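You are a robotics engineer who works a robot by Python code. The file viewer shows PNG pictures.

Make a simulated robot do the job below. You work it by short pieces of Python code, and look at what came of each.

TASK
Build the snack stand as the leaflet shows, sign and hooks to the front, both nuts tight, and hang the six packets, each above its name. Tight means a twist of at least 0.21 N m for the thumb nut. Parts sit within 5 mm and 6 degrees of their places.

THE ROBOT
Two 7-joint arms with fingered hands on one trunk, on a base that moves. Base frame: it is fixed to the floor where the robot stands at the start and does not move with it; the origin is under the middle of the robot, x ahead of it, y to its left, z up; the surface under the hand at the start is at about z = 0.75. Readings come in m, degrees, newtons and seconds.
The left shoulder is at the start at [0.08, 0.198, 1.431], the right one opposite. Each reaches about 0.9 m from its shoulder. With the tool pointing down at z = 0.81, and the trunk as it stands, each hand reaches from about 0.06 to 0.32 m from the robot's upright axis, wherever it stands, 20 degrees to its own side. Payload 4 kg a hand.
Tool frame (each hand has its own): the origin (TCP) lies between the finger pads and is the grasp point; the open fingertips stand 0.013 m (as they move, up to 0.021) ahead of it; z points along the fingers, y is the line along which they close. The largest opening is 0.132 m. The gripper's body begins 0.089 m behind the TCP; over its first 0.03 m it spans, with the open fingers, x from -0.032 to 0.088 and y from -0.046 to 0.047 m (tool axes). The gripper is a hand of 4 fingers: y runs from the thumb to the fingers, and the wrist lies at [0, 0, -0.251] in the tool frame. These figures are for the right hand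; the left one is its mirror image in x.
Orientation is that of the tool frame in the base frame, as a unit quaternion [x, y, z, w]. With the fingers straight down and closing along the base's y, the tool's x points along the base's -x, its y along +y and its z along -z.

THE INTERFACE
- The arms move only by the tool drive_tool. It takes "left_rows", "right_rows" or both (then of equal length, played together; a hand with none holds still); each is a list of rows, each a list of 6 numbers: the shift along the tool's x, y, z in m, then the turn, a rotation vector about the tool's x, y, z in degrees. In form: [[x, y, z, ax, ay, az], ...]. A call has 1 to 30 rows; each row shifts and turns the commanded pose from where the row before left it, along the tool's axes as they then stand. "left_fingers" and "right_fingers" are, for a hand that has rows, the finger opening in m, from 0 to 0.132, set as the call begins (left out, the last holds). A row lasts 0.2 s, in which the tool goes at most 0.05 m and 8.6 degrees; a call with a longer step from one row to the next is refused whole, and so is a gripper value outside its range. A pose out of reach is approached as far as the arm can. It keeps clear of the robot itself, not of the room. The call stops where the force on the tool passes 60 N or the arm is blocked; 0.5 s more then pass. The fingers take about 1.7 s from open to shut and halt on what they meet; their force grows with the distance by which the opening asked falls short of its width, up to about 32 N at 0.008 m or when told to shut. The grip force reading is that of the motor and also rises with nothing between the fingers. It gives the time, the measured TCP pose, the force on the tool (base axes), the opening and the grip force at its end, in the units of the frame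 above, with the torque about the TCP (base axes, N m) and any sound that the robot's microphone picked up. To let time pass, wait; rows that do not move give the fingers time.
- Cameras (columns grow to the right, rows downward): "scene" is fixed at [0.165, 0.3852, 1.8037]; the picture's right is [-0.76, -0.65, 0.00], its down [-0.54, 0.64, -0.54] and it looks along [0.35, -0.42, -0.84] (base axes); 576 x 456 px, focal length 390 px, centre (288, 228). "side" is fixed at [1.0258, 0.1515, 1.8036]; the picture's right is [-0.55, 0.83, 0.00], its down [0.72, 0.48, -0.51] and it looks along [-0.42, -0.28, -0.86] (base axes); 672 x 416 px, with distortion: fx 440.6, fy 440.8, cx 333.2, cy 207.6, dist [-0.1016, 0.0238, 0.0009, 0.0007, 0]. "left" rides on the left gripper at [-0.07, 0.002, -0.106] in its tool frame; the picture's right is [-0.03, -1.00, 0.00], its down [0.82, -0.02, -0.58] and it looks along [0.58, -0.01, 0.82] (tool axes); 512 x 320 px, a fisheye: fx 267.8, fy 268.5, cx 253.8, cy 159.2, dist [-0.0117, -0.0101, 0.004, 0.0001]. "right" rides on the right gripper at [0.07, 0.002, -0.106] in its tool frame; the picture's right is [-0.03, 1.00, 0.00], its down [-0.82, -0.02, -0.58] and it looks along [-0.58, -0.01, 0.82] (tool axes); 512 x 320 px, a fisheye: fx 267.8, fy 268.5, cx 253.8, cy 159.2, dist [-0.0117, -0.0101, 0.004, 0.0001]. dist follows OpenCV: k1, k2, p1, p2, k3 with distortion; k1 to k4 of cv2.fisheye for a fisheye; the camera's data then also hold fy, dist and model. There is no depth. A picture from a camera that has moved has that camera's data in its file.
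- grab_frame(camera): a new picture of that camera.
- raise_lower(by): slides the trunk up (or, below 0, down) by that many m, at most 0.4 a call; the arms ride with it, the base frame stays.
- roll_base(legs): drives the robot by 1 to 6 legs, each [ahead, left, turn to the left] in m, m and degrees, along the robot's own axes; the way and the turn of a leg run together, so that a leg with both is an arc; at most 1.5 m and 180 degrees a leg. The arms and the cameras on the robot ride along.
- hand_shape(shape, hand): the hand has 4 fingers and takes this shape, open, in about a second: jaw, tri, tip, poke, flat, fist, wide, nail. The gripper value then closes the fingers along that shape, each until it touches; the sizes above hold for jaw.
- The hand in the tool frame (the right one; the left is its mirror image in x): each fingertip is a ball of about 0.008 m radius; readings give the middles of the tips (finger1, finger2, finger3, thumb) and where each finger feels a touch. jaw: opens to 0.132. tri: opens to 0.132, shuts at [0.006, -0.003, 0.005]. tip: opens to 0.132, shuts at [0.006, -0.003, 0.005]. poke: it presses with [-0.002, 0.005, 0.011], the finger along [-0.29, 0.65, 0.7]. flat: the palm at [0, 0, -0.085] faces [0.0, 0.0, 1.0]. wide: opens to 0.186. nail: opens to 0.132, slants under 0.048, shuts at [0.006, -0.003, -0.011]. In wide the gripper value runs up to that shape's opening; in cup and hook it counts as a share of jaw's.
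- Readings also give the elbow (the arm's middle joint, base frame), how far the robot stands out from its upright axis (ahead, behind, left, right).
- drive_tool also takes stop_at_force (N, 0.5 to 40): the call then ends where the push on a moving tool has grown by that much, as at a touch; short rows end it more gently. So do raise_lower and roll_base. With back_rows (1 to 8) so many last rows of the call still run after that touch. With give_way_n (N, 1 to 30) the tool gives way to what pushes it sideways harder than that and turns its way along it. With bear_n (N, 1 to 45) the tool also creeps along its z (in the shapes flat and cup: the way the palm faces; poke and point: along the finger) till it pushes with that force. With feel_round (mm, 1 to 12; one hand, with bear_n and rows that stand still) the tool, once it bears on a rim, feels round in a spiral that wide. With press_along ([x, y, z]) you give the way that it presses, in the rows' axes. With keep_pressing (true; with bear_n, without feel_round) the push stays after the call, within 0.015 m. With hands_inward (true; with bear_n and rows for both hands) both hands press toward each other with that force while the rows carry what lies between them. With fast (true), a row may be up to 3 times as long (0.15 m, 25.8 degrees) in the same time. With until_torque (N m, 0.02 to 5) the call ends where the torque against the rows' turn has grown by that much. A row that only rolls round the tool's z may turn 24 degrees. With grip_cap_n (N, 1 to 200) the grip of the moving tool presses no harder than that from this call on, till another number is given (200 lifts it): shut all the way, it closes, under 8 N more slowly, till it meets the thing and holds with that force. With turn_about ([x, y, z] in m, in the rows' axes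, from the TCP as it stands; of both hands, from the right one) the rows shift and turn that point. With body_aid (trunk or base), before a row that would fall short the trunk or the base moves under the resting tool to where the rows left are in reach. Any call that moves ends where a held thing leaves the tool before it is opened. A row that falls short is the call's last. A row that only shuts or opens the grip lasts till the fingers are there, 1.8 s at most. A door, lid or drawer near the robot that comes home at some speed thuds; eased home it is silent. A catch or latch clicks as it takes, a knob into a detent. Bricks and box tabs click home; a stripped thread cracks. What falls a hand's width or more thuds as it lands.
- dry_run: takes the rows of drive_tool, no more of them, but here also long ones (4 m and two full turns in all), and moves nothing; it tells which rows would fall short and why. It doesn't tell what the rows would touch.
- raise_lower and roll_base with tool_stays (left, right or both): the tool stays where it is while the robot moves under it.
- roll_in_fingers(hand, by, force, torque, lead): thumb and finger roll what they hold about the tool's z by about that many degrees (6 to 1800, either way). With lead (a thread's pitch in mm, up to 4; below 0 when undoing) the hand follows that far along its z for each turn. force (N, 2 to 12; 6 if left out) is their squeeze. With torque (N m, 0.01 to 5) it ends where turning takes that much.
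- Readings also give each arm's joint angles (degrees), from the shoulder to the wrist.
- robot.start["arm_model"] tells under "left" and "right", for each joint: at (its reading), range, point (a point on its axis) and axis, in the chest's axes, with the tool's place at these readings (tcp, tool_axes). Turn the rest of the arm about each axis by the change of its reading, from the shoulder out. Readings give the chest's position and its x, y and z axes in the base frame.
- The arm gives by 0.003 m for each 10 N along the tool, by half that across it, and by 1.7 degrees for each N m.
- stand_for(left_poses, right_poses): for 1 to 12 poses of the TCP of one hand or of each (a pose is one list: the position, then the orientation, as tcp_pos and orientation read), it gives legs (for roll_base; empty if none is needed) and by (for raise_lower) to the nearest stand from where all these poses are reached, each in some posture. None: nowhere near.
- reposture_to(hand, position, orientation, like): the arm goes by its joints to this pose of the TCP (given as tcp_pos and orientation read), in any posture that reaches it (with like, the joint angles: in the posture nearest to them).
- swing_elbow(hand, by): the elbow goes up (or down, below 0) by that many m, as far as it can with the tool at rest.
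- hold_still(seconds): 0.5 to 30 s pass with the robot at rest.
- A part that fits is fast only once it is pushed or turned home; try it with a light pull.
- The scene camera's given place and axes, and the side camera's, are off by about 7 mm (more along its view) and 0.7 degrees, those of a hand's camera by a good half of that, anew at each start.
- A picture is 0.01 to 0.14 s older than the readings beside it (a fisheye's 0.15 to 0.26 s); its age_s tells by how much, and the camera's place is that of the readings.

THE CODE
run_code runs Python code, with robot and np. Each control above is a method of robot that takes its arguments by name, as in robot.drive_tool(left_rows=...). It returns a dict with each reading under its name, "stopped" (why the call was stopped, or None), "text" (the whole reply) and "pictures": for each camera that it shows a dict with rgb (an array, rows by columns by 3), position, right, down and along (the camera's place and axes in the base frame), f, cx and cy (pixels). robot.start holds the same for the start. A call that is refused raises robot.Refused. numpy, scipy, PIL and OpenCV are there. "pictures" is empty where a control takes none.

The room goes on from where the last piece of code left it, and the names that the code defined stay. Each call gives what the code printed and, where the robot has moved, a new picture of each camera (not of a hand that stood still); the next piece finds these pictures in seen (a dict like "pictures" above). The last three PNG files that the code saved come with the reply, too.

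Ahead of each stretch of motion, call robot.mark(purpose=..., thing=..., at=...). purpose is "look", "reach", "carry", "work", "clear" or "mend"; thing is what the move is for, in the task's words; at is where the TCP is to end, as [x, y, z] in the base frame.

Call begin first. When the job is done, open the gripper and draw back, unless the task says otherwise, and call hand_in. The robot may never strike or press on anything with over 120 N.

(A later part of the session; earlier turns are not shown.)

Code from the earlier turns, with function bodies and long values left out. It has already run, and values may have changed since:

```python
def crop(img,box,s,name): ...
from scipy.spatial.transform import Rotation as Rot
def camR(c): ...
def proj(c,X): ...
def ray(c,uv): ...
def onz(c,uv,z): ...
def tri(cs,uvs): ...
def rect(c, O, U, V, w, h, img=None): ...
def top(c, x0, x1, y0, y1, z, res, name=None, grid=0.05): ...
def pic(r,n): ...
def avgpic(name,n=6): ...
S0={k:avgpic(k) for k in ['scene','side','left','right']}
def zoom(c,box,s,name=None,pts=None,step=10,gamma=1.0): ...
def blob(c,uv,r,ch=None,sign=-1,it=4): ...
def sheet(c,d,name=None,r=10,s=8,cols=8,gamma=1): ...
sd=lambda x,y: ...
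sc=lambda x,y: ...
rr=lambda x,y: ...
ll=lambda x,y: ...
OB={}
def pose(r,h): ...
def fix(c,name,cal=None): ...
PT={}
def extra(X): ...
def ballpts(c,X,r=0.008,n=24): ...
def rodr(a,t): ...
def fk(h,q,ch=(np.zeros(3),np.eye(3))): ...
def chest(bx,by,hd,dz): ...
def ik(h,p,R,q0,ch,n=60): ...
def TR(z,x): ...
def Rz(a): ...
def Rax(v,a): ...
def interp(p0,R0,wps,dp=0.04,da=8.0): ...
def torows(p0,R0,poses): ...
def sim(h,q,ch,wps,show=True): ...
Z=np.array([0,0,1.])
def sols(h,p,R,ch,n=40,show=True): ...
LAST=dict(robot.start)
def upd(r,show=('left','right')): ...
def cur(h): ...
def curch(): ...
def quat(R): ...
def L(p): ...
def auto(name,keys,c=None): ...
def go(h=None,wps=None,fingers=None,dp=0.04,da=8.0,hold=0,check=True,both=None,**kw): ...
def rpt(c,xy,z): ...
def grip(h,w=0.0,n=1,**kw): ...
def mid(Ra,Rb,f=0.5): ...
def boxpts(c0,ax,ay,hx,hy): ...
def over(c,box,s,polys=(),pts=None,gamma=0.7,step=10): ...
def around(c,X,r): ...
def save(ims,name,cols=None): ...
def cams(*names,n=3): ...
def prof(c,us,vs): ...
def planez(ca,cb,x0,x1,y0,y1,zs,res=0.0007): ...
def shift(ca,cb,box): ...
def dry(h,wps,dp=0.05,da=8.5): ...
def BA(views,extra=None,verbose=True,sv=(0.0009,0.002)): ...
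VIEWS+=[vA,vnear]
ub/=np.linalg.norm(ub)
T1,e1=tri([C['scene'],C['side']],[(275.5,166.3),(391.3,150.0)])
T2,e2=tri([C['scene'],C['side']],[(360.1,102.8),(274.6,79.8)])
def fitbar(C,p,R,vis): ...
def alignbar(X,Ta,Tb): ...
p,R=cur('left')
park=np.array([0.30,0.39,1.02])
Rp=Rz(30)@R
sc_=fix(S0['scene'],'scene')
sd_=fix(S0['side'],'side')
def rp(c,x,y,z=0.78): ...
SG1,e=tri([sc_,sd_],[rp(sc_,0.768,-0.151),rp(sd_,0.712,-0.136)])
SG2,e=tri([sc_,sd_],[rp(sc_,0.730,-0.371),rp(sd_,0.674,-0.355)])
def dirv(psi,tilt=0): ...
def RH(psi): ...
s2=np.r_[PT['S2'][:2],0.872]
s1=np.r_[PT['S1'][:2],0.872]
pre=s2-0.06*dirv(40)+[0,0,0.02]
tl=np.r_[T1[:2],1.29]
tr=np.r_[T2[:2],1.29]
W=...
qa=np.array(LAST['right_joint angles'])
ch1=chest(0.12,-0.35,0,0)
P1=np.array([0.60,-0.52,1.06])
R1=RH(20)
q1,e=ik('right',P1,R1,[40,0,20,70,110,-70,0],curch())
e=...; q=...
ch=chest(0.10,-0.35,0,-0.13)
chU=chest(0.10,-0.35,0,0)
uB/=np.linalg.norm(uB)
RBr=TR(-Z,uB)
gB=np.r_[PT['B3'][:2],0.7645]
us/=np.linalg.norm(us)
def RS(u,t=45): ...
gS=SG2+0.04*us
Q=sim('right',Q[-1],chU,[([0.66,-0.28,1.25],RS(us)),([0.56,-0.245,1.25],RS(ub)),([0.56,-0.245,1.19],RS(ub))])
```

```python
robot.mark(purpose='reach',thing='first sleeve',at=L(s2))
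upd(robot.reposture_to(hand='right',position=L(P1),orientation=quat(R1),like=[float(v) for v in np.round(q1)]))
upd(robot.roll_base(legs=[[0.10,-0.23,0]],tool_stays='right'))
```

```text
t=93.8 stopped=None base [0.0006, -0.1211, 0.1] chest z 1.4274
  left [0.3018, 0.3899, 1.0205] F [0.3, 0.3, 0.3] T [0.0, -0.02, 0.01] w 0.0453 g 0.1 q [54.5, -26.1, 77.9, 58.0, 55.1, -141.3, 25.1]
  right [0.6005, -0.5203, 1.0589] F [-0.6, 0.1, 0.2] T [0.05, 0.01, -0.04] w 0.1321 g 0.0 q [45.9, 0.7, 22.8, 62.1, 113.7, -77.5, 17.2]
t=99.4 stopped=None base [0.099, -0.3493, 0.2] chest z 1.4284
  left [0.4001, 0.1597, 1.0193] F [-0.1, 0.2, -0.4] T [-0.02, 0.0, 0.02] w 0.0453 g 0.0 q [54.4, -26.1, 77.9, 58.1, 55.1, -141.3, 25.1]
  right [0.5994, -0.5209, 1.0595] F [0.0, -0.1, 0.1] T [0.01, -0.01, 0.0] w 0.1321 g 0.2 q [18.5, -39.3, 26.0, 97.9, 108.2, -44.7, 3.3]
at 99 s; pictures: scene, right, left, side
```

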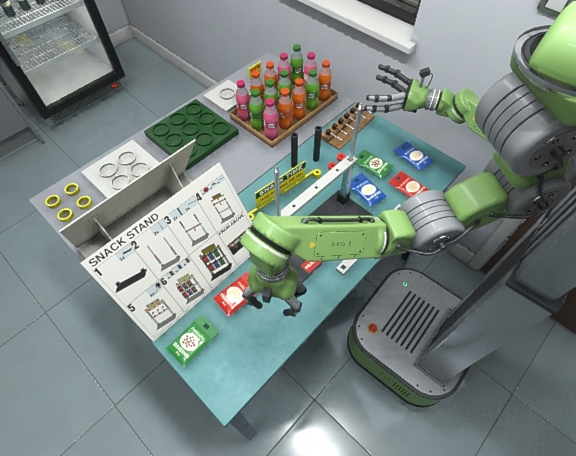

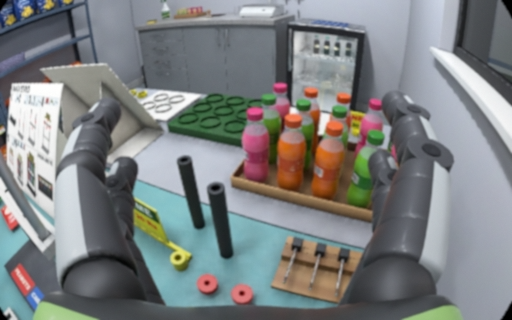

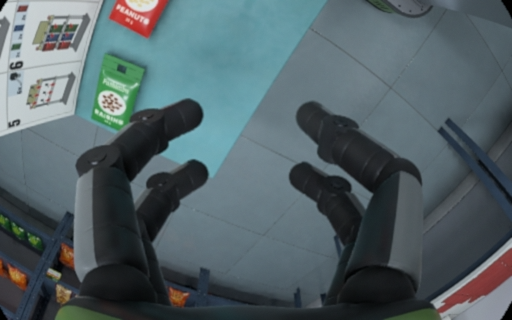

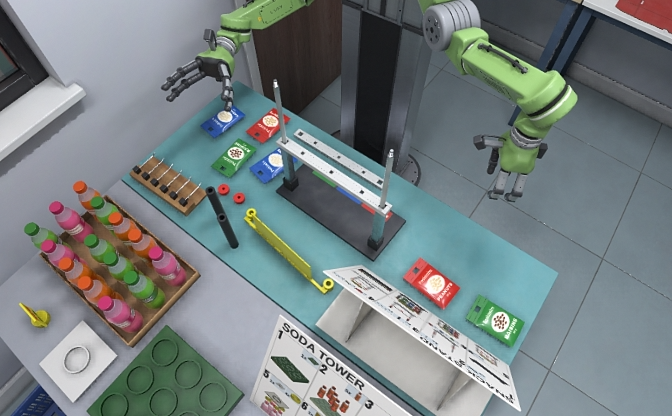

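```python
v4=auto('right',['N1','N2','R2','S1','S2'])
save([sheet(v4['c'],v4['ob'],gamma=0.6,cols=5),zoom(v4['c'],(260,225,375,310),8,gamma=0.7)],'a.png',1)
upd(robot.raise_lower(by=-0.13))
pre=s2-0.05*dirv(40)+[0,0,0.003]
go('right',[(pre,RH(40))],fingers=0.05,dp=0.015,hold=1)
v5=dict(name='right',c=avgpic('right',3),ob={},known=[])
c=fix(v5['c'],'right')
save([over(c,(100,40,400,320),4,pts=np.array([PT[k] for k in['S1','S2','N1','N2','R2']]+[np.r_[PT['S2'][:2],0.75]]))],'b.png')
```

```text
right {'N1': [-0.8, -0.9], 'N2': [-1.1, -1.0], 'R2': [-0.9, -1.2], 'S1': [-1.6, -1.1], 'S2': [-1.3, -1.1]}
t=100.9 stopped=None base [0.0991, -0.3492, 0.2] chest z 1.3431
  left [0.4021, 0.1604, 0.9357] F [-0.4, -0.7, 0.4] T [0.01, 0.01, 0.0] w 0.0453 g 0.1 q [54.4, -26.1, 77.7, 58.5, 55.3, -141.5, 25.4]
  right [0.5988, -0.5198, 0.9766] F [0.3, -0.9, 0.3] T [-0.03, 0.0, 0.03] w 0.1321 g 0.0 q [18.5, -39.1, 25.6, 98.2, 108.2, -44.7, 3.3]
  * right hand out of reach, approached as far as the arm can row 1 (row 1: the arm would meet the robot's body; short by 0.045 m and 0.0 degrees)
t=103.3 stopped=None base [0.099, -0.3492, 0.2] chest z 1.3426
  right [0.6827, -0.4524, 0.8724] F [0.3, -0.1, 0.2] T [-0.02, -0.04, -0.04] w 0.0508 g 0.1 q [13.0, -4.7, 11.9, 62.2, 123.1, -65.5, -7.8]
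  * right joints allow a turn about the tool's z of [190.0, -160.0]
  miss mm [-0.4  1.4 -2.6] deg [ 0.19 -0.28  0.13]
at 103 s; pictures: scene, right, left, side, a.png, b.png
```

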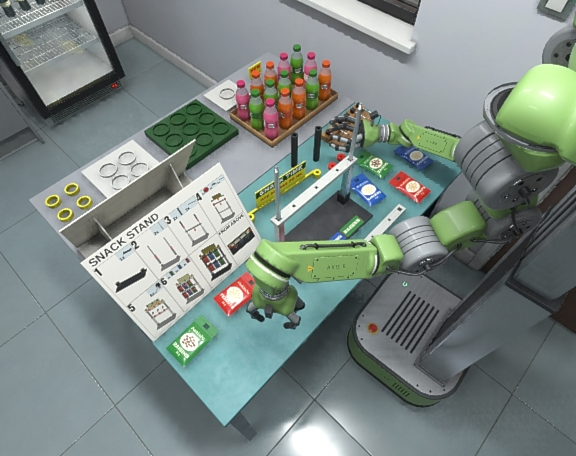

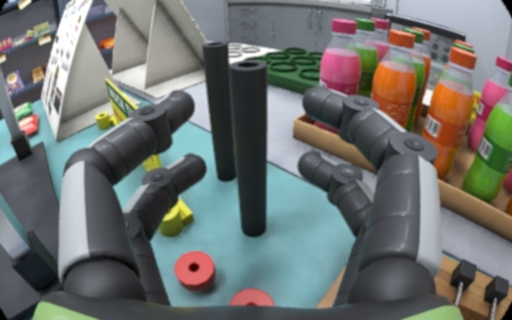

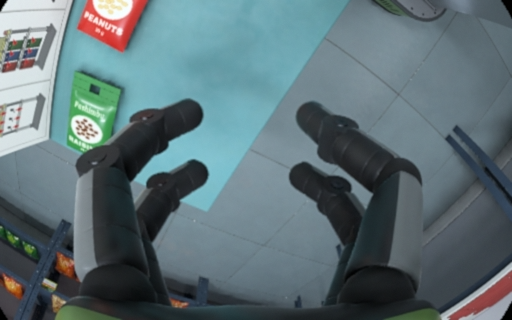

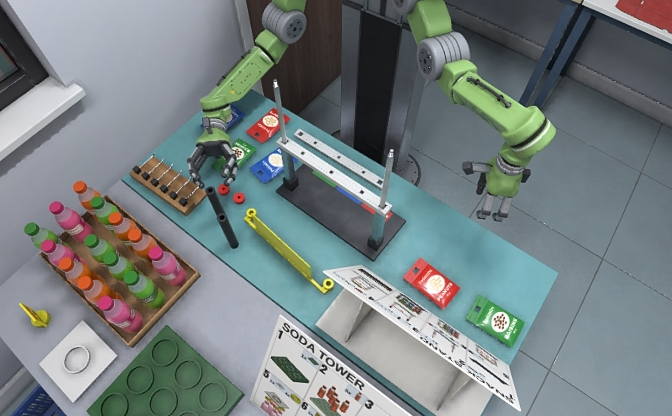

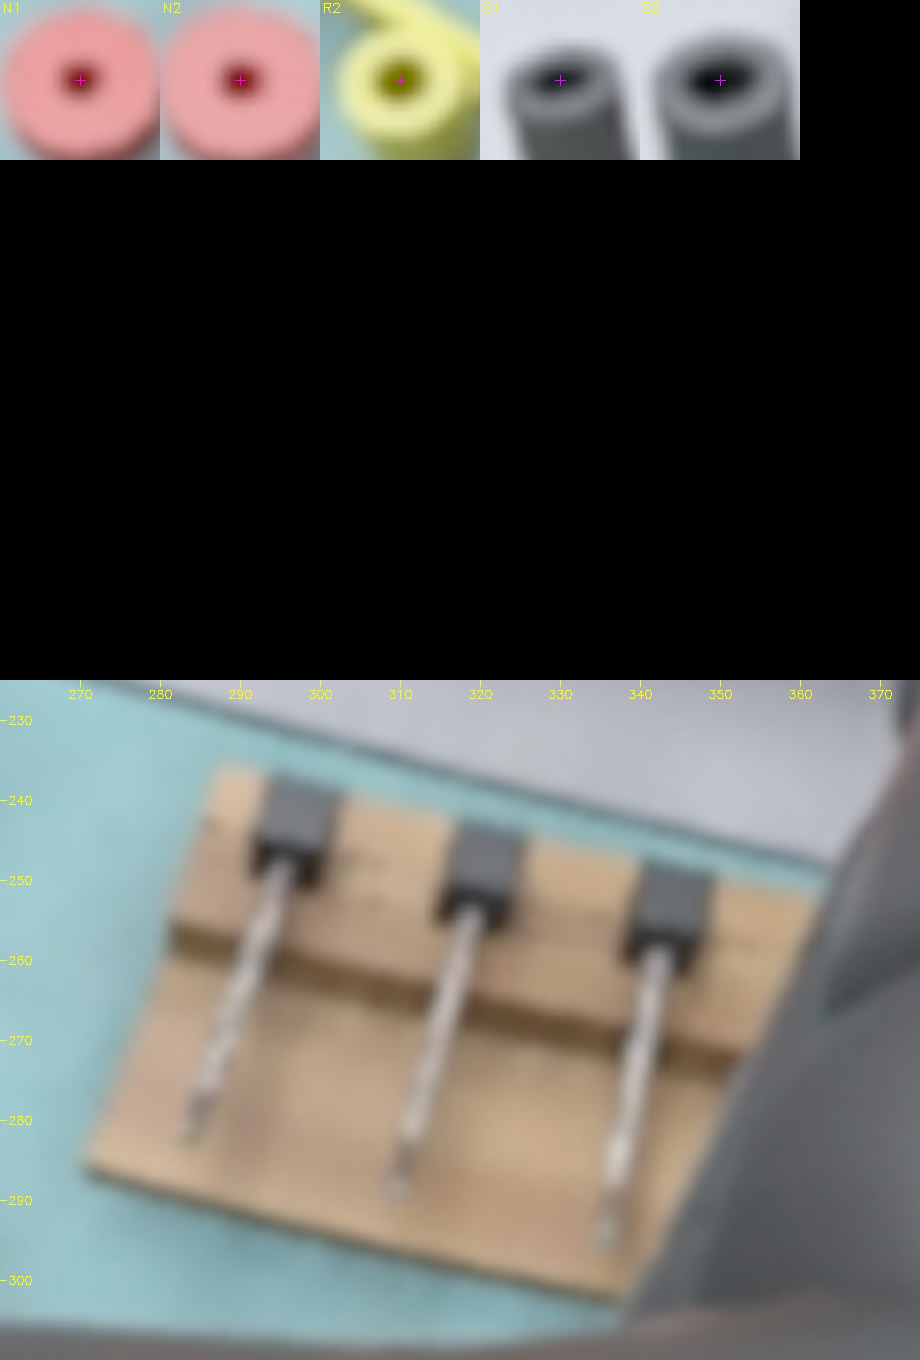

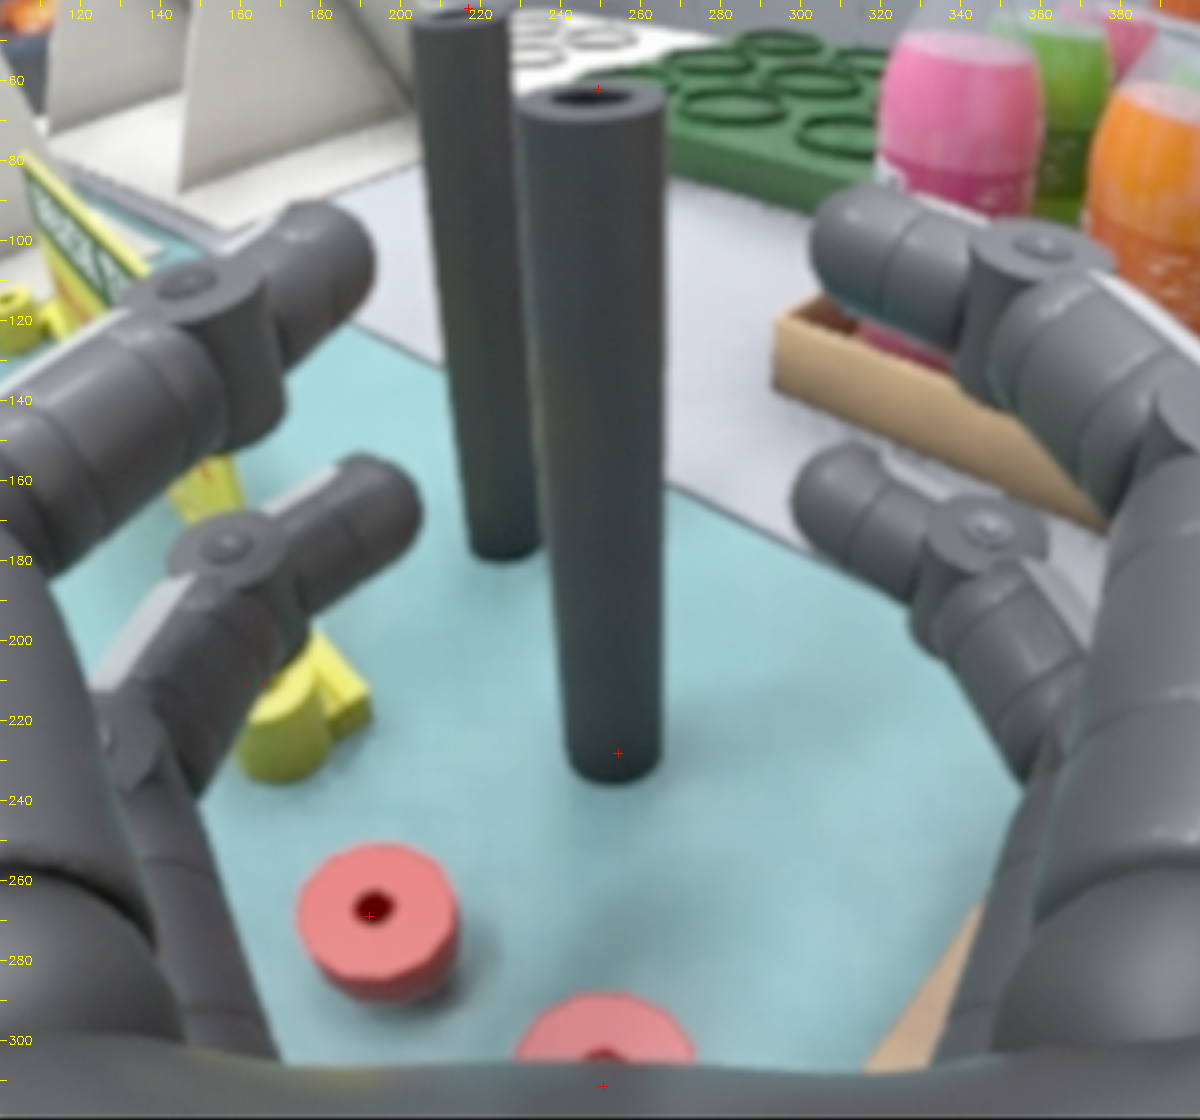

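```python
v5['ob']={'S2':blob(v5['c'],(247.5,64.3),4),'S1':np.array([214.8,43.5]),'N1':blob(v5['c'],(193.5,266.7),9,0)}
v5['ob']['S2']=np.array([247.5,64.3]); v5['s']=0.5
VIEWS+=[v4,v5]
BA(VIEWS,extra)
for k in ['K1','K2','S1','S2','N1','N2','R2']: print(k,np.round(PT[k],4))
c=fix(v5['c'],'right'); print(onz(c,[(247.5,64.3)],PT['S2'][2]),onz(c,[(253,227.5)],0.75))
```

```text
side rms 0.14 {} 
   known [-0.5 -0. ]   known [-0.1  0. ]   known [ 0.4 -0.3]   known [ 0.4 -0.1]
scene rms 0.08 {} 
   known [-0.  -0.6]   known [ 0.  -0.7]   known [-0.1 -0.7]   known [-0.1 -0.4]
right rms 0.11 {} (array([-0.3,  0.2, -0.3]), array([-0.01, -0.02,  0.02]))
   known [-0.1  1.6]   known [-0.4 -1.4]   known [-0.2  0.1]   known [-0.   0.3]
left rms 0.04 {} (array([ 0.1, -0.5,  0.3]), array([ 0.  , -0.08, -0.03]))
   known [ 0.8 -0.3]   known [ 0.1 -0.8]   known [-1.2 -0.6]   known [0.5 0.1]
scene rms 0.09 {} 
right rms 0.10 {} (array([-0.2,  0.3, -0.5]), array([-0.01,  0.01,  0.03]))
left rms 0.07 {} (array([ 0.1, -0.1, -0.4]), array([-0.04,  0.  , -0.01]))
left rms 0.10 {} (array([-0. ,  0.3,  1.9]), array([ 0.13, -0.01,  0.01]))
left rms 0.43 {'S1': [-0.1, 0.9]} (array([ 1.2,  1. , -1.3]), array([0.04, 0.08, 0.07]))
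right rms 0.10 {} (array([ 0.2, -0.3, -0.7]), array([ 0.04, -0.04,  0.04]))
right rms 0.36 {} (array([-1.2, -1.5,  2. ]), array([-0.01, -0.01, -0.1 ]))
scene [-0.2 -0.7  1.2] [ 0.18  0.25 -0.29]
side [-0.9 -0.8  1.7] [0.5  0.25 0.04]
left [ 3.2 -2.4 -5. ] [ 0.15 -0.17 -0.01]
right [ 1.6  2.7 -0.9] [ 0.31 -0.06  0.06]
K1 [ 0.5596 -0.0353  0.8008]
K2 [ 0.5346 -0.3244  0.8008]
S1 [ 0.762  -0.3465  0.899 ]
S2 [ 0.7214 -0.4208  0.8989]
N1 [ 0.6497 -0.4212  0.7666]
N2 [ 0.6521 -0.4766  0.7666]
R2 [ 0.6697 -0.3593  0.7729]
[[ 0.71651723 -0.42450921  0.89885281]] [[ 0.72112548 -0.42021597  0.75      ]]
at 103 s; pictures: none, as the robot has not moved
```

```python
EST={}
def meas(h): return pose(LAST,h)
def cur(h): return EST[h] if h in EST else meas(h)
def blend(h,pred,k=0.3):
    p,R=meas(h)
    if np.linalg.norm(p-pred[0])>0.005: k=1.0
    EST[h]=(pred[0]+k*(p-pred[0]),mid(pred[1],R,k))
def go(h=None,wps=None,fingers=None,dp=0.04,da=8.0,hold=0,check=True,both=None,**kw):
    jobs=both if both else {h:(wps,fingers)}
    rows={}
    for hh,(w,f) in jobs.items():
        p0,R0=cur(hh); rows[hh]=torows(p0,R0,interp(p0,R0,w,dp,da))+[[0.]*6]*hold
    n=max(len(r) for r in rows.values())
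    for hh in rows: rows[hh]+= [[0.]*6]*(n-len(rows[hh]))
    if check:
        if n<=30: d=robot.dry_run(**{hh+'_rows':rows[hh] for hh in rows})
        else:
            rr_={hh:torows(*cur(hh),[(np.array(w[0],float),w[1]) for w in jobs[hh][0]]) for hh in jobs}; m=max(len(v) for v in rr_.values())
            d=robot.dry_run(**{hh+'_rows':v+[[0.]*6]*(m-len(v)) for hh,v in rr_.items()})
        if not d['text'].startswith('every row is in reach'): print('DRY:',d['text']); raise RuntimeError('not in reach')
    for i in range(0,n,30):
        a={hh+'_rows':rows[hh][i:i+30] for hh in rows}
        if i==0: a.update({hh+'_fingers':jobs[hh][1] for hh in jobs if jobs[hh][1] is not None})
        r=upd(robot.drive_tool(**a,**kw),tuple(rows))
        if r['stopped']: break
    for hh,(w,f) in jobs.items():
        p,R=meas(hh); print('  miss mm',np.round((p-w[-1][0])*1000,1),'deg',np.round(np.degrees(Rot.from_matrix(R@w[-1][1].T).as_rotvec()),2))
        if r['stopped'] or 'bear_n' in kw or 'body_aid' in kw or 'give_way_n' in kw: EST[hh]=(p,mid(w[-1][1],R,0.5) if np.linalg.norm(Rot.from_matrix(R@w[-1][1].T).as_rotvec())<0.02 else R)
        else: blend(hh,(np.array(w[-1][0],float),w[-1][1]))
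    return r
def upd(r,show=('left','right')):
    for k,v in r.items():
        if k!='pictures': LAST[k]=v
    print('t=%.1f stopped=%s'%(LAST['clock'],(r.get('stopped') or 'None')[:90]),'base',LAST['robot x, y, heading'],'chest z',LAST['chest position'][2])
    for h in show:
        if h+'_tcp_pos' in r: print(' ',h,r[h+'_tcp_pos'],'F',r.get(h+'_mean force',r[h+'_ft_force']),'T',r[h+'_ft_torque'],'w',r[h+'_grip_width'],'g',r[h+'_gripper_force'],'q',r[h+'_joint angles'])
    for k in r:
        if k not in robot.start and k!='pictures' and 'mean force' not in k and 'joints allow' not in k and not k.startswith('stopped') and not(k.endswith('_touch') and k[:-6] not in show): print('  *',k,r[k])
    return r
def body(fn,**kw):
    r=upd(getattr(robot,fn)(**kw)); EST.clear(); return r
def estcam(name,n=3):
    # hand camera placed by the filtered tool pose
    c=fix(avgpic(name,n),name)
    if name in EST:
        p,R=meas(name); pe,Re=EST[name]; c=dict(c); c['position']=c['position']+(pe-p)
    return c
EST['right']=(np.array([0.6822,-0.4538,0.8746]),mid(RH(40),meas('right')[1],0.3))
s2=np.r_[PT['S2'][:2],0.872]-0.0045*dirv(40)
go('right',[(s2,RH(40))],dp=0.012)
grip('right',0.0,grip_cap_n=20)
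```

```text
t=105.1 stopped=None base [0.099, -0.3492, 0.2] chest z 1.3426
  right [0.7203, -0.4249, 0.8712] F [0.6, -0.1, 0.3] T [-0.02, 0.01, 0.0] w 0.0509 g 0.1 q [6.9, 2.6, 9.5, 55.9, 125.5, -59.3, -13.4]
  miss mm [ 2.3 -1.2 -0.8] deg [ 0.01 -0.26  0.1 ]
t=107.2 stopped=None base [0.099, -0.3492, 0.2] chest z 1.3426
  right [0.7202, -0.4249, 0.8712] F [0.15, 0.05, 0.07] T [0.0, 0.02, -0.03] w 0.0193 g 20.1 q [6.9, 2.6, 9.5, 55.9, 125.5, -59.3, -13.4]
  * right_touch [[0.018, 0.01, 0.0047], [-0.0181, 0.0105, 0.0036], [-0.0184, -0.0108, 0.0046], [0.0179, -0.0112, 0.0047]]
  tips [[0.0177, 0.016, 0.0042], [-0.018, 0.0157, 0.0035], [-0.0181, -0.0164, 0.0051], [0.0186, -0.0158, 0.0049]]
at 107 s; pictures: scene, right, side
```

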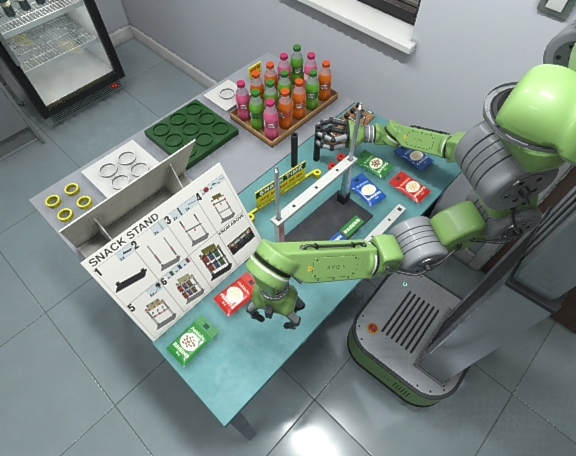

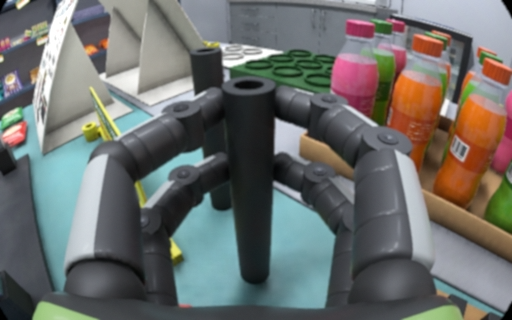

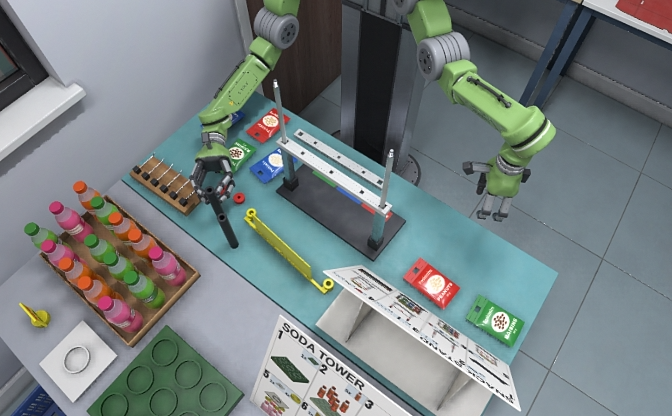

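```python
gripimg=avgpic('right',3)
hs=np.array([-0.122,0,0.0045])
for psi in (55,70):
    Rs=RH(psi); tr=T2+[0,0,0.010]-Rs@hs
    W=[(s2+[0,0,0.04],RH(40),0.02),([0.66,-0.41,1.12],RH((40+psi)/2)),([0.585,-0.365,1.30],Rs),(tr+[0,0,0.008],Rs),(tr,Rs,0.008)]
    Wx=W+[(tr-[0,0,0.215],Rs),(tr-[0,0,0.215]-0.04*dirv(psi),Rs)]
    sim('right',LAST['right_joint angles'],curch(),Wx); print(dry('right',Wx))
```

```text
[ 0.718 -0.424  0.912] [  7  -4  16  64 118 -56  -3] err 0.000 elbow [ 0.24 -0.55  1.02]
[ 0.66 -0.41  1.12] [ 10 -24  42  93  96 -70  45] err 0.000 elbow [ 0.2  -0.55  1.04]
[ 0.585 -0.365  1.3  ] [  6 -29  65 106  92 -86  81] err 0.000 elbow [ 0.23 -0.55  1.08]
[ 0.532 -0.33   1.299] [ -2 -39  64 118  82 -82  83] err 0.000 elbow [ 0.18 -0.54  1.08]
[ 0.532 -0.33   1.291] [ -2 -40  63 119  82 -81  81] err 0.000 elbow [ 0.17 -0.54  1.07]
[ 0.532 -0.33   1.076] [ -2 -39  31 112  97 -63  33] err 0.000 elbow [ 0.08 -0.55  1.04]
[ 0.509 -0.362  1.076] [  8 -43  30 115 105 -74  34] err 0.000 elbow [ 0.06 -0.53  1.05]
every row is in reach
right fingertips at the last pose, as now bent (base frame): [[0.526, -0.368, 1.093], [0.525, -0.368, 1.057], [0.5, -0.349, 1.057], [0.499, -0.35, 1.093]]
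[ 0.718 -0.424  0.912] [  7  -4  16  64 118 -56  -3] err 0.000 elbow [ 0.24 -0.55  1.02]
[ 0.66 -0.41  1.12] [ 12 -18  40  89 105 -81  46] err 0.000 elbow [ 0.23 -0.55  1.04]
[ 0.585 -0.365  1.3  ] [  10  -14   60   95  114 -101   82] err 0.000 elbow [ 0.28 -0.56  1.09]
[ 0.533 -0.33   1.299] [  5 -25  61 107 107 -97  84] err 0.000 elbow [ 0.24 -0.55  1.08]
[ 0.533 -0.33   1.291] [  5 -26  60 108 107 -97  82] err 0.000 elbow [ 0.23 -0.55  1.07]
[ 0.533 -0.33   1.076] [  5 -31  36 100 113 -90  42] err 0.000 elbow [ 0.14 -0.54  1.03]
[ 0.52  -0.368  1.076] [  14  -32   36  101  120 -101   45] err 0.000 elbow [ 0.14 -0.53  1.04]
every row is in reach
right fingertips at the last pose, as now bent (base frame): [[0.537, -0.369, 1.093], [0.537, -0.369, 1.057], [0.507, -0.357, 1.057], [0.507, -0.358, 1.093]]
at 107 s; pictures: scene, side
```

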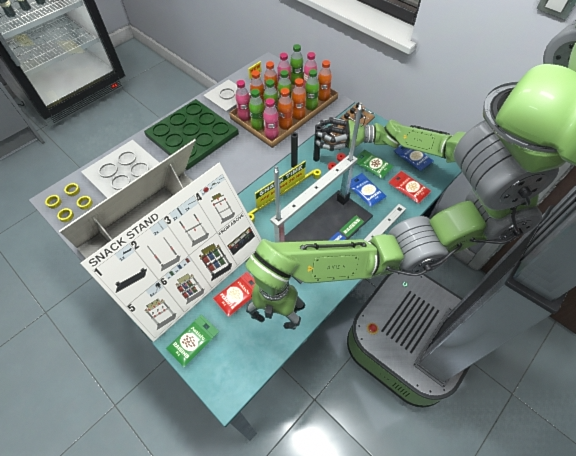

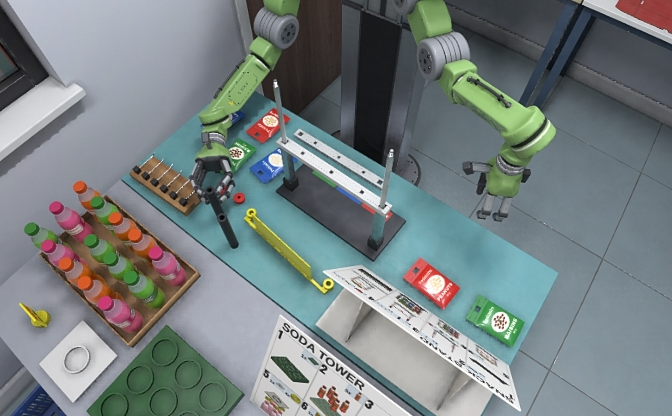

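```python
psi=60; Rs=RH(psi); tr=T2+[0,0,0.009]-Rs@hs
robot.mark(purpose='carry',thing='first sleeve',at=L(tr-[0,0,0.21]))
W=[(s2+[0,0,0.03],RH(40),0.015),([0.67,-0.41,1.12],RH(50)),([0.59,-0.365,1.30],Rs),(tr+[0,0,0.008],Rs,0.025),(tr,Rs,0.008)]
go('right',W,hold=2)
def circ(c0,r,n=24): t=np.linspace(0,2*np.pi,n,endpoint=False); return np.array(c0)+r*np.stack([np.cos(t),np.sin(t),0*t],1)
def sleevelook(T):
    C=cams('scene','side'); C['right']=estcam('right'); p,R=cur('right'); b=p+R@hs; tp=p+R@(hs+[0.149,0,0])
    polys=[circ(b,0.011),circ(T-[0,0,0.015],0.005),circ(tp,0.011)]
    save([over(C['right'],around(C['right'],b,28),9,polys),over(C['scene'],around(C['scene'],b,14),18,polys,step=5),over(C['side'],around(C['side'],b,14),18,polys,step=5),
      over(C['right'],around(C['right'],tp,28),9,polys),over(C['scene'],around(C['scene'],tp,14),18,polys,step=5),over(C['side'],around(C['side'],tp,14),18,polys,step=5)],'a.png',3); print(b,T); return C
C=sleevelook(T2)
```

```text
t=111.5 stopped=None base [0.0991, -0.3492, 0.2] chest z 1.3434
  right [0.534, -0.3299, 1.289] F [0.15, -0.37, -0.51] T [-0.01, 0.03, -0.03] w 0.0194 g 20.2 q [0.7, -35.1, 61.5, 115.6, 91.1, -86.0, 80.8]
  * right_touch [[0.0172, 0.0113, 0.004], [-0.0178, 0.0112, 0.0038], [-0.0181, -0.0102, 0.0052], [0.0183, -0.0109, 0.0037]]
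  miss mm [ 1.3 -0.1 -1. ] deg [ 0.   -0.    0.09]
[ 0.53533929 -0.32592692  1.16767725] [ 0.53495169 -0.32589593  1.1589675 ]
at 112 s; pictures: scene, right, side, a.png
```

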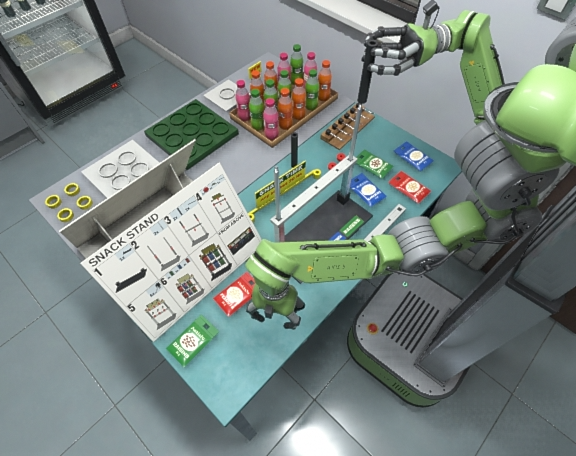

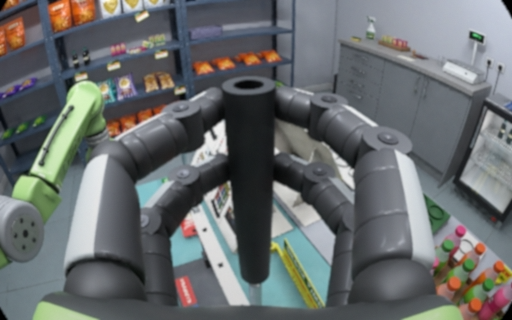

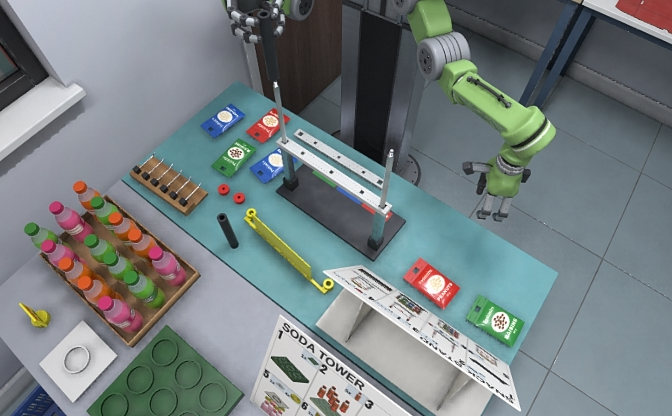

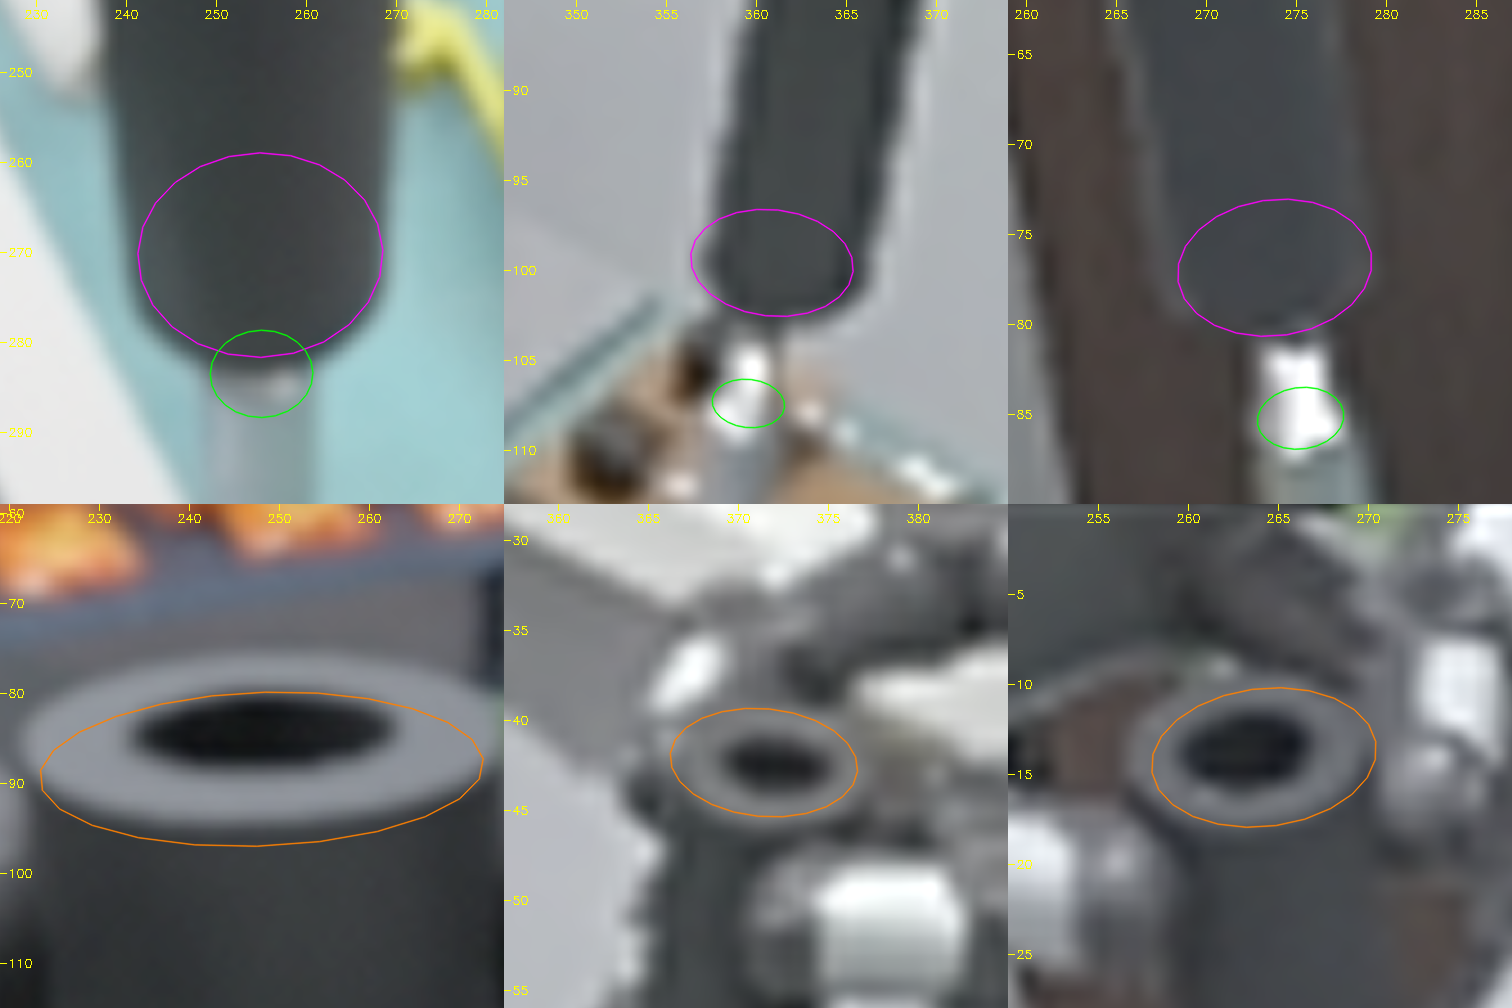

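```python
p,R=cur('right'); q=p+[0.0009,0.0021,0]
r=go('right',[(q-[0,0,0.002],R,0.003),(q-[0,0,0.04],R,0.004)],stop_at_force=3,hold=2)
```

```text
t=114.5 stopped=None base [0.099, -0.3492, 0.2] chest z 1.3434
  right [0.5341, -0.3279, 1.2499] F [0.14, -0.04, -0.6] T [-0.03, -0.02, -0.03] w 0.0193 g 20.1 q [0.4, -37.2, 55.5, 116.5, 91.7, -82.1, 72.3]
  * right_touch [[0.0174, 0.0106, 0.0047], [-0.0177, 0.0107, 0.0047], [-0.018, -0.0113, 0.0053], [0.018, -0.0106, 0.0042]]
  miss mm [ 0.1 -0.2  0.2] deg [ 0.07  0.04 -0.01]
at 115 s; pictures: scene, right, side
```

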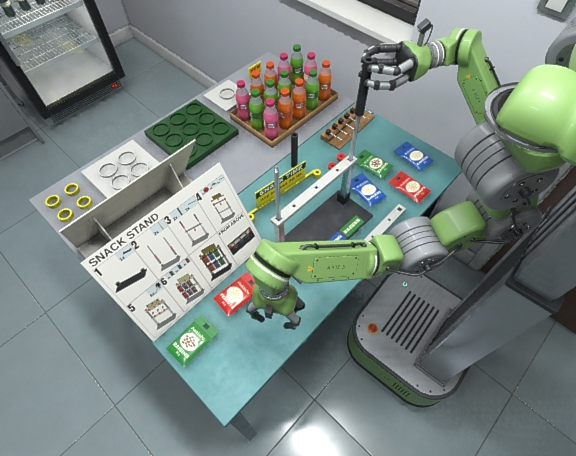

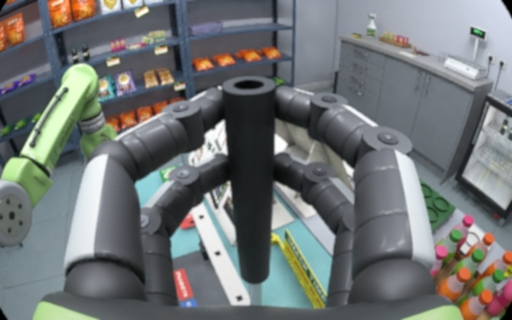

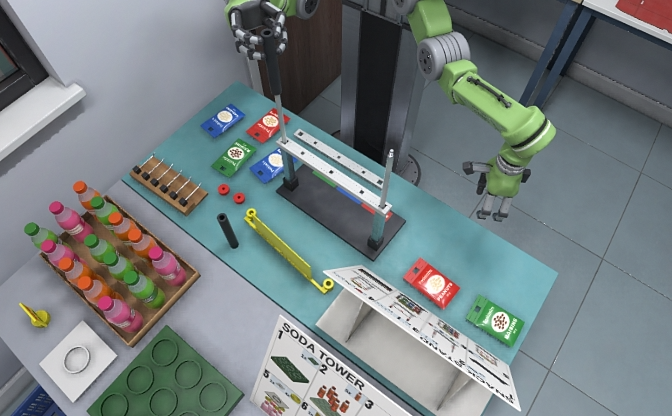

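```python
p,R=cur('right')
go('right',[(np.r_[p[:2],1.092],R,0.018)])
p,R=cur('right')
go('right',[(p-[0,0,0.022],R,0.003)],stop_at_force=4)
p,R=cur('right')
robot.mark(purpose='clear',thing='first sleeve',at=L(p-0.04*R[:,2]))
grip('right',0.040)
def toolcam(h):
    c=fix(S0[h],h); p,R=pose(robot.start,h); o=dict(c); o['position']=R.T@(c['position']-p)
    for k in('right','down','along'): o[k]=R.T@c[k]
    return o
tc=toolcam('right')
def onplane(c,uv,n,d):
    r=ray(c,uv); n=np.array(n,float); t=(d-c['position']@n)/(r@n); return c['position']+r*t[:,None]
print(np.round(onplane(tc,[(147,110),(88,160),(62,165),(360,101),(420,147),(440,160)],[1,0,0],0.029),3))
```

```text
t=116.7 stopped=None base [0.099, -0.3492, 0.2] chest z 1.3434
  right [0.5332, -0.3272, 1.0939] F [-1.2, 0.1, -0.6] T [0.02, 0.0, 0.02] w 0.0193 g 20.0 q [0.3, -38.2, 35.4, 109.3, 101.0, -72.4, 38.7]
  * right_touch [[0.0175, 0.0109, 0.0051], [-0.0183, 0.011, 0.004], [-0.0182, -0.0114, 0.0045], [0.0182, -0.011, 0.0032]]
  miss mm [-0.8  0.6  1.9] deg [-0.01 -0.19  0.14]
t=118.5 stopped=stopped in row 6 (right hand): the force on the tool changed by as much as was asked; the  base [0.0991, -0.3492, 0.2] chest z 1.3433
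  right [0.5335, -0.3274, 1.0827] F [-1.3, 0.3, 0.2] T [0.01, -0.02, 0.0] w 0.0195 g 20.0 q [0.3, -37.9, 34.3, 108.2, 101.8, -72.0, 36.6]
  * right_touch [[0.0183, 0.011, 0.0042], [-0.018, 0.0118, 0.0036], [-0.0186, -0.0103, 0.0048], [0.0184, -0.0102, 0.0046]]
  miss mm [-0.3  0.2 12.1] deg [-0.02  0.05  0.03]
t=119.8 stopped=None base [0.099, -0.3492, 0.2] chest z 1.3437
  right [0.5333, -0.3274, 1.0828] F [-0.08, -0.34, -0.04] T [0.02, 0.01, 0.01] w 0.0404 g 0.0 q [0.3, -37.9, 34.3, 108.2, 101.8, -72.0, 36.6]
  tips [[0.0188, 0.0275, 0.0058], [-0.0182, 0.0282, 0.0051], [-0.0175, -0.0285, 0.0048], [0.0177, -0.0278, 0.0043]]
[[ 0.029 -0.038 -0.019]
 [ 0.029 -0.047 -0.051]
 [ 0.029 -0.057 -0.054]
 [ 0.029  0.044 -0.015]
 [ 0.029  0.053 -0.048]
 [ 0.029  0.057 -0.055]]
at 120 s; pictures: scene, right, side
```

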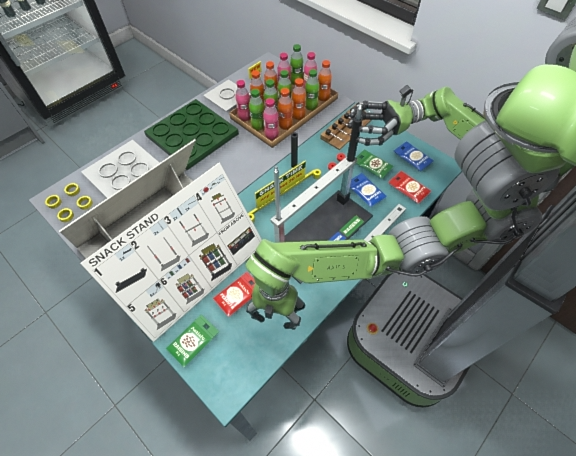

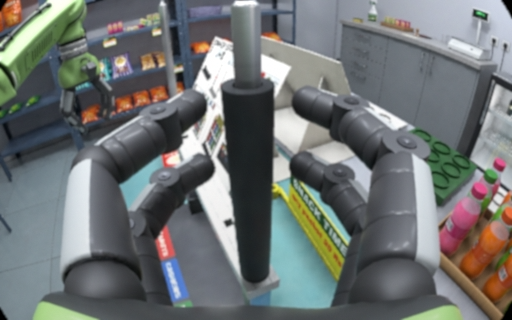

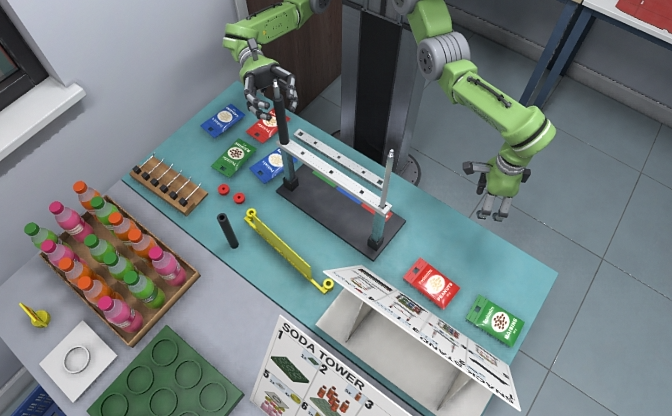

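```python
p,R=cur('right'); psi=50
s1=np.r_[PT['S1'][:2],0.874]-0.0045*dirv(psi); pre=s1-0.045*dirv(psi)+[0,0,0.003]
W=[(p-0.045*R[:,2],R,0.025),([0.58,-0.43,1.02],RH(55)),(pre+[-0.01,-0.012,0.02],RH(psi)),(pre,RH(psi),0.015)]
print(dry('right',W+[(s1,RH(psi))]))
robot.mark(purpose='reach',thing='second sleeve',at=L(s1))
go('right',W,hold=1)
c=estcam('right')
save([over(c,(130,40,380,300),4,[circ(PT['S1'],0.012),circ(np.r_[PT['S1'][:2],0.75],0.012)])],'b.png')
```

```text
every row is in reach
right fingertips at the last pose, as now bent (base frame): [[0.784, -0.365, 0.891], [0.784, -0.365, 0.855], [0.741, -0.329, 0.855], [0.741, -0.329, 0.891]]
t=122.7 stopped=None base [0.099, -0.3492, 0.2] chest z 1.3428
  right [0.7317, -0.3845, 0.8754] F [-0.5, 0.6, -0.1] T [0.03, -0.02, 0.01] w 0.0405 g 0.1 q [5.1, 12.3, 6.4, 47.7, 124.6, -68.6, -9.2]
  miss mm [ 1.5 -0.  -1.6] deg [0.15 0.07 0.01]
at 123 s; pictures: scene, right, side, b.png
```

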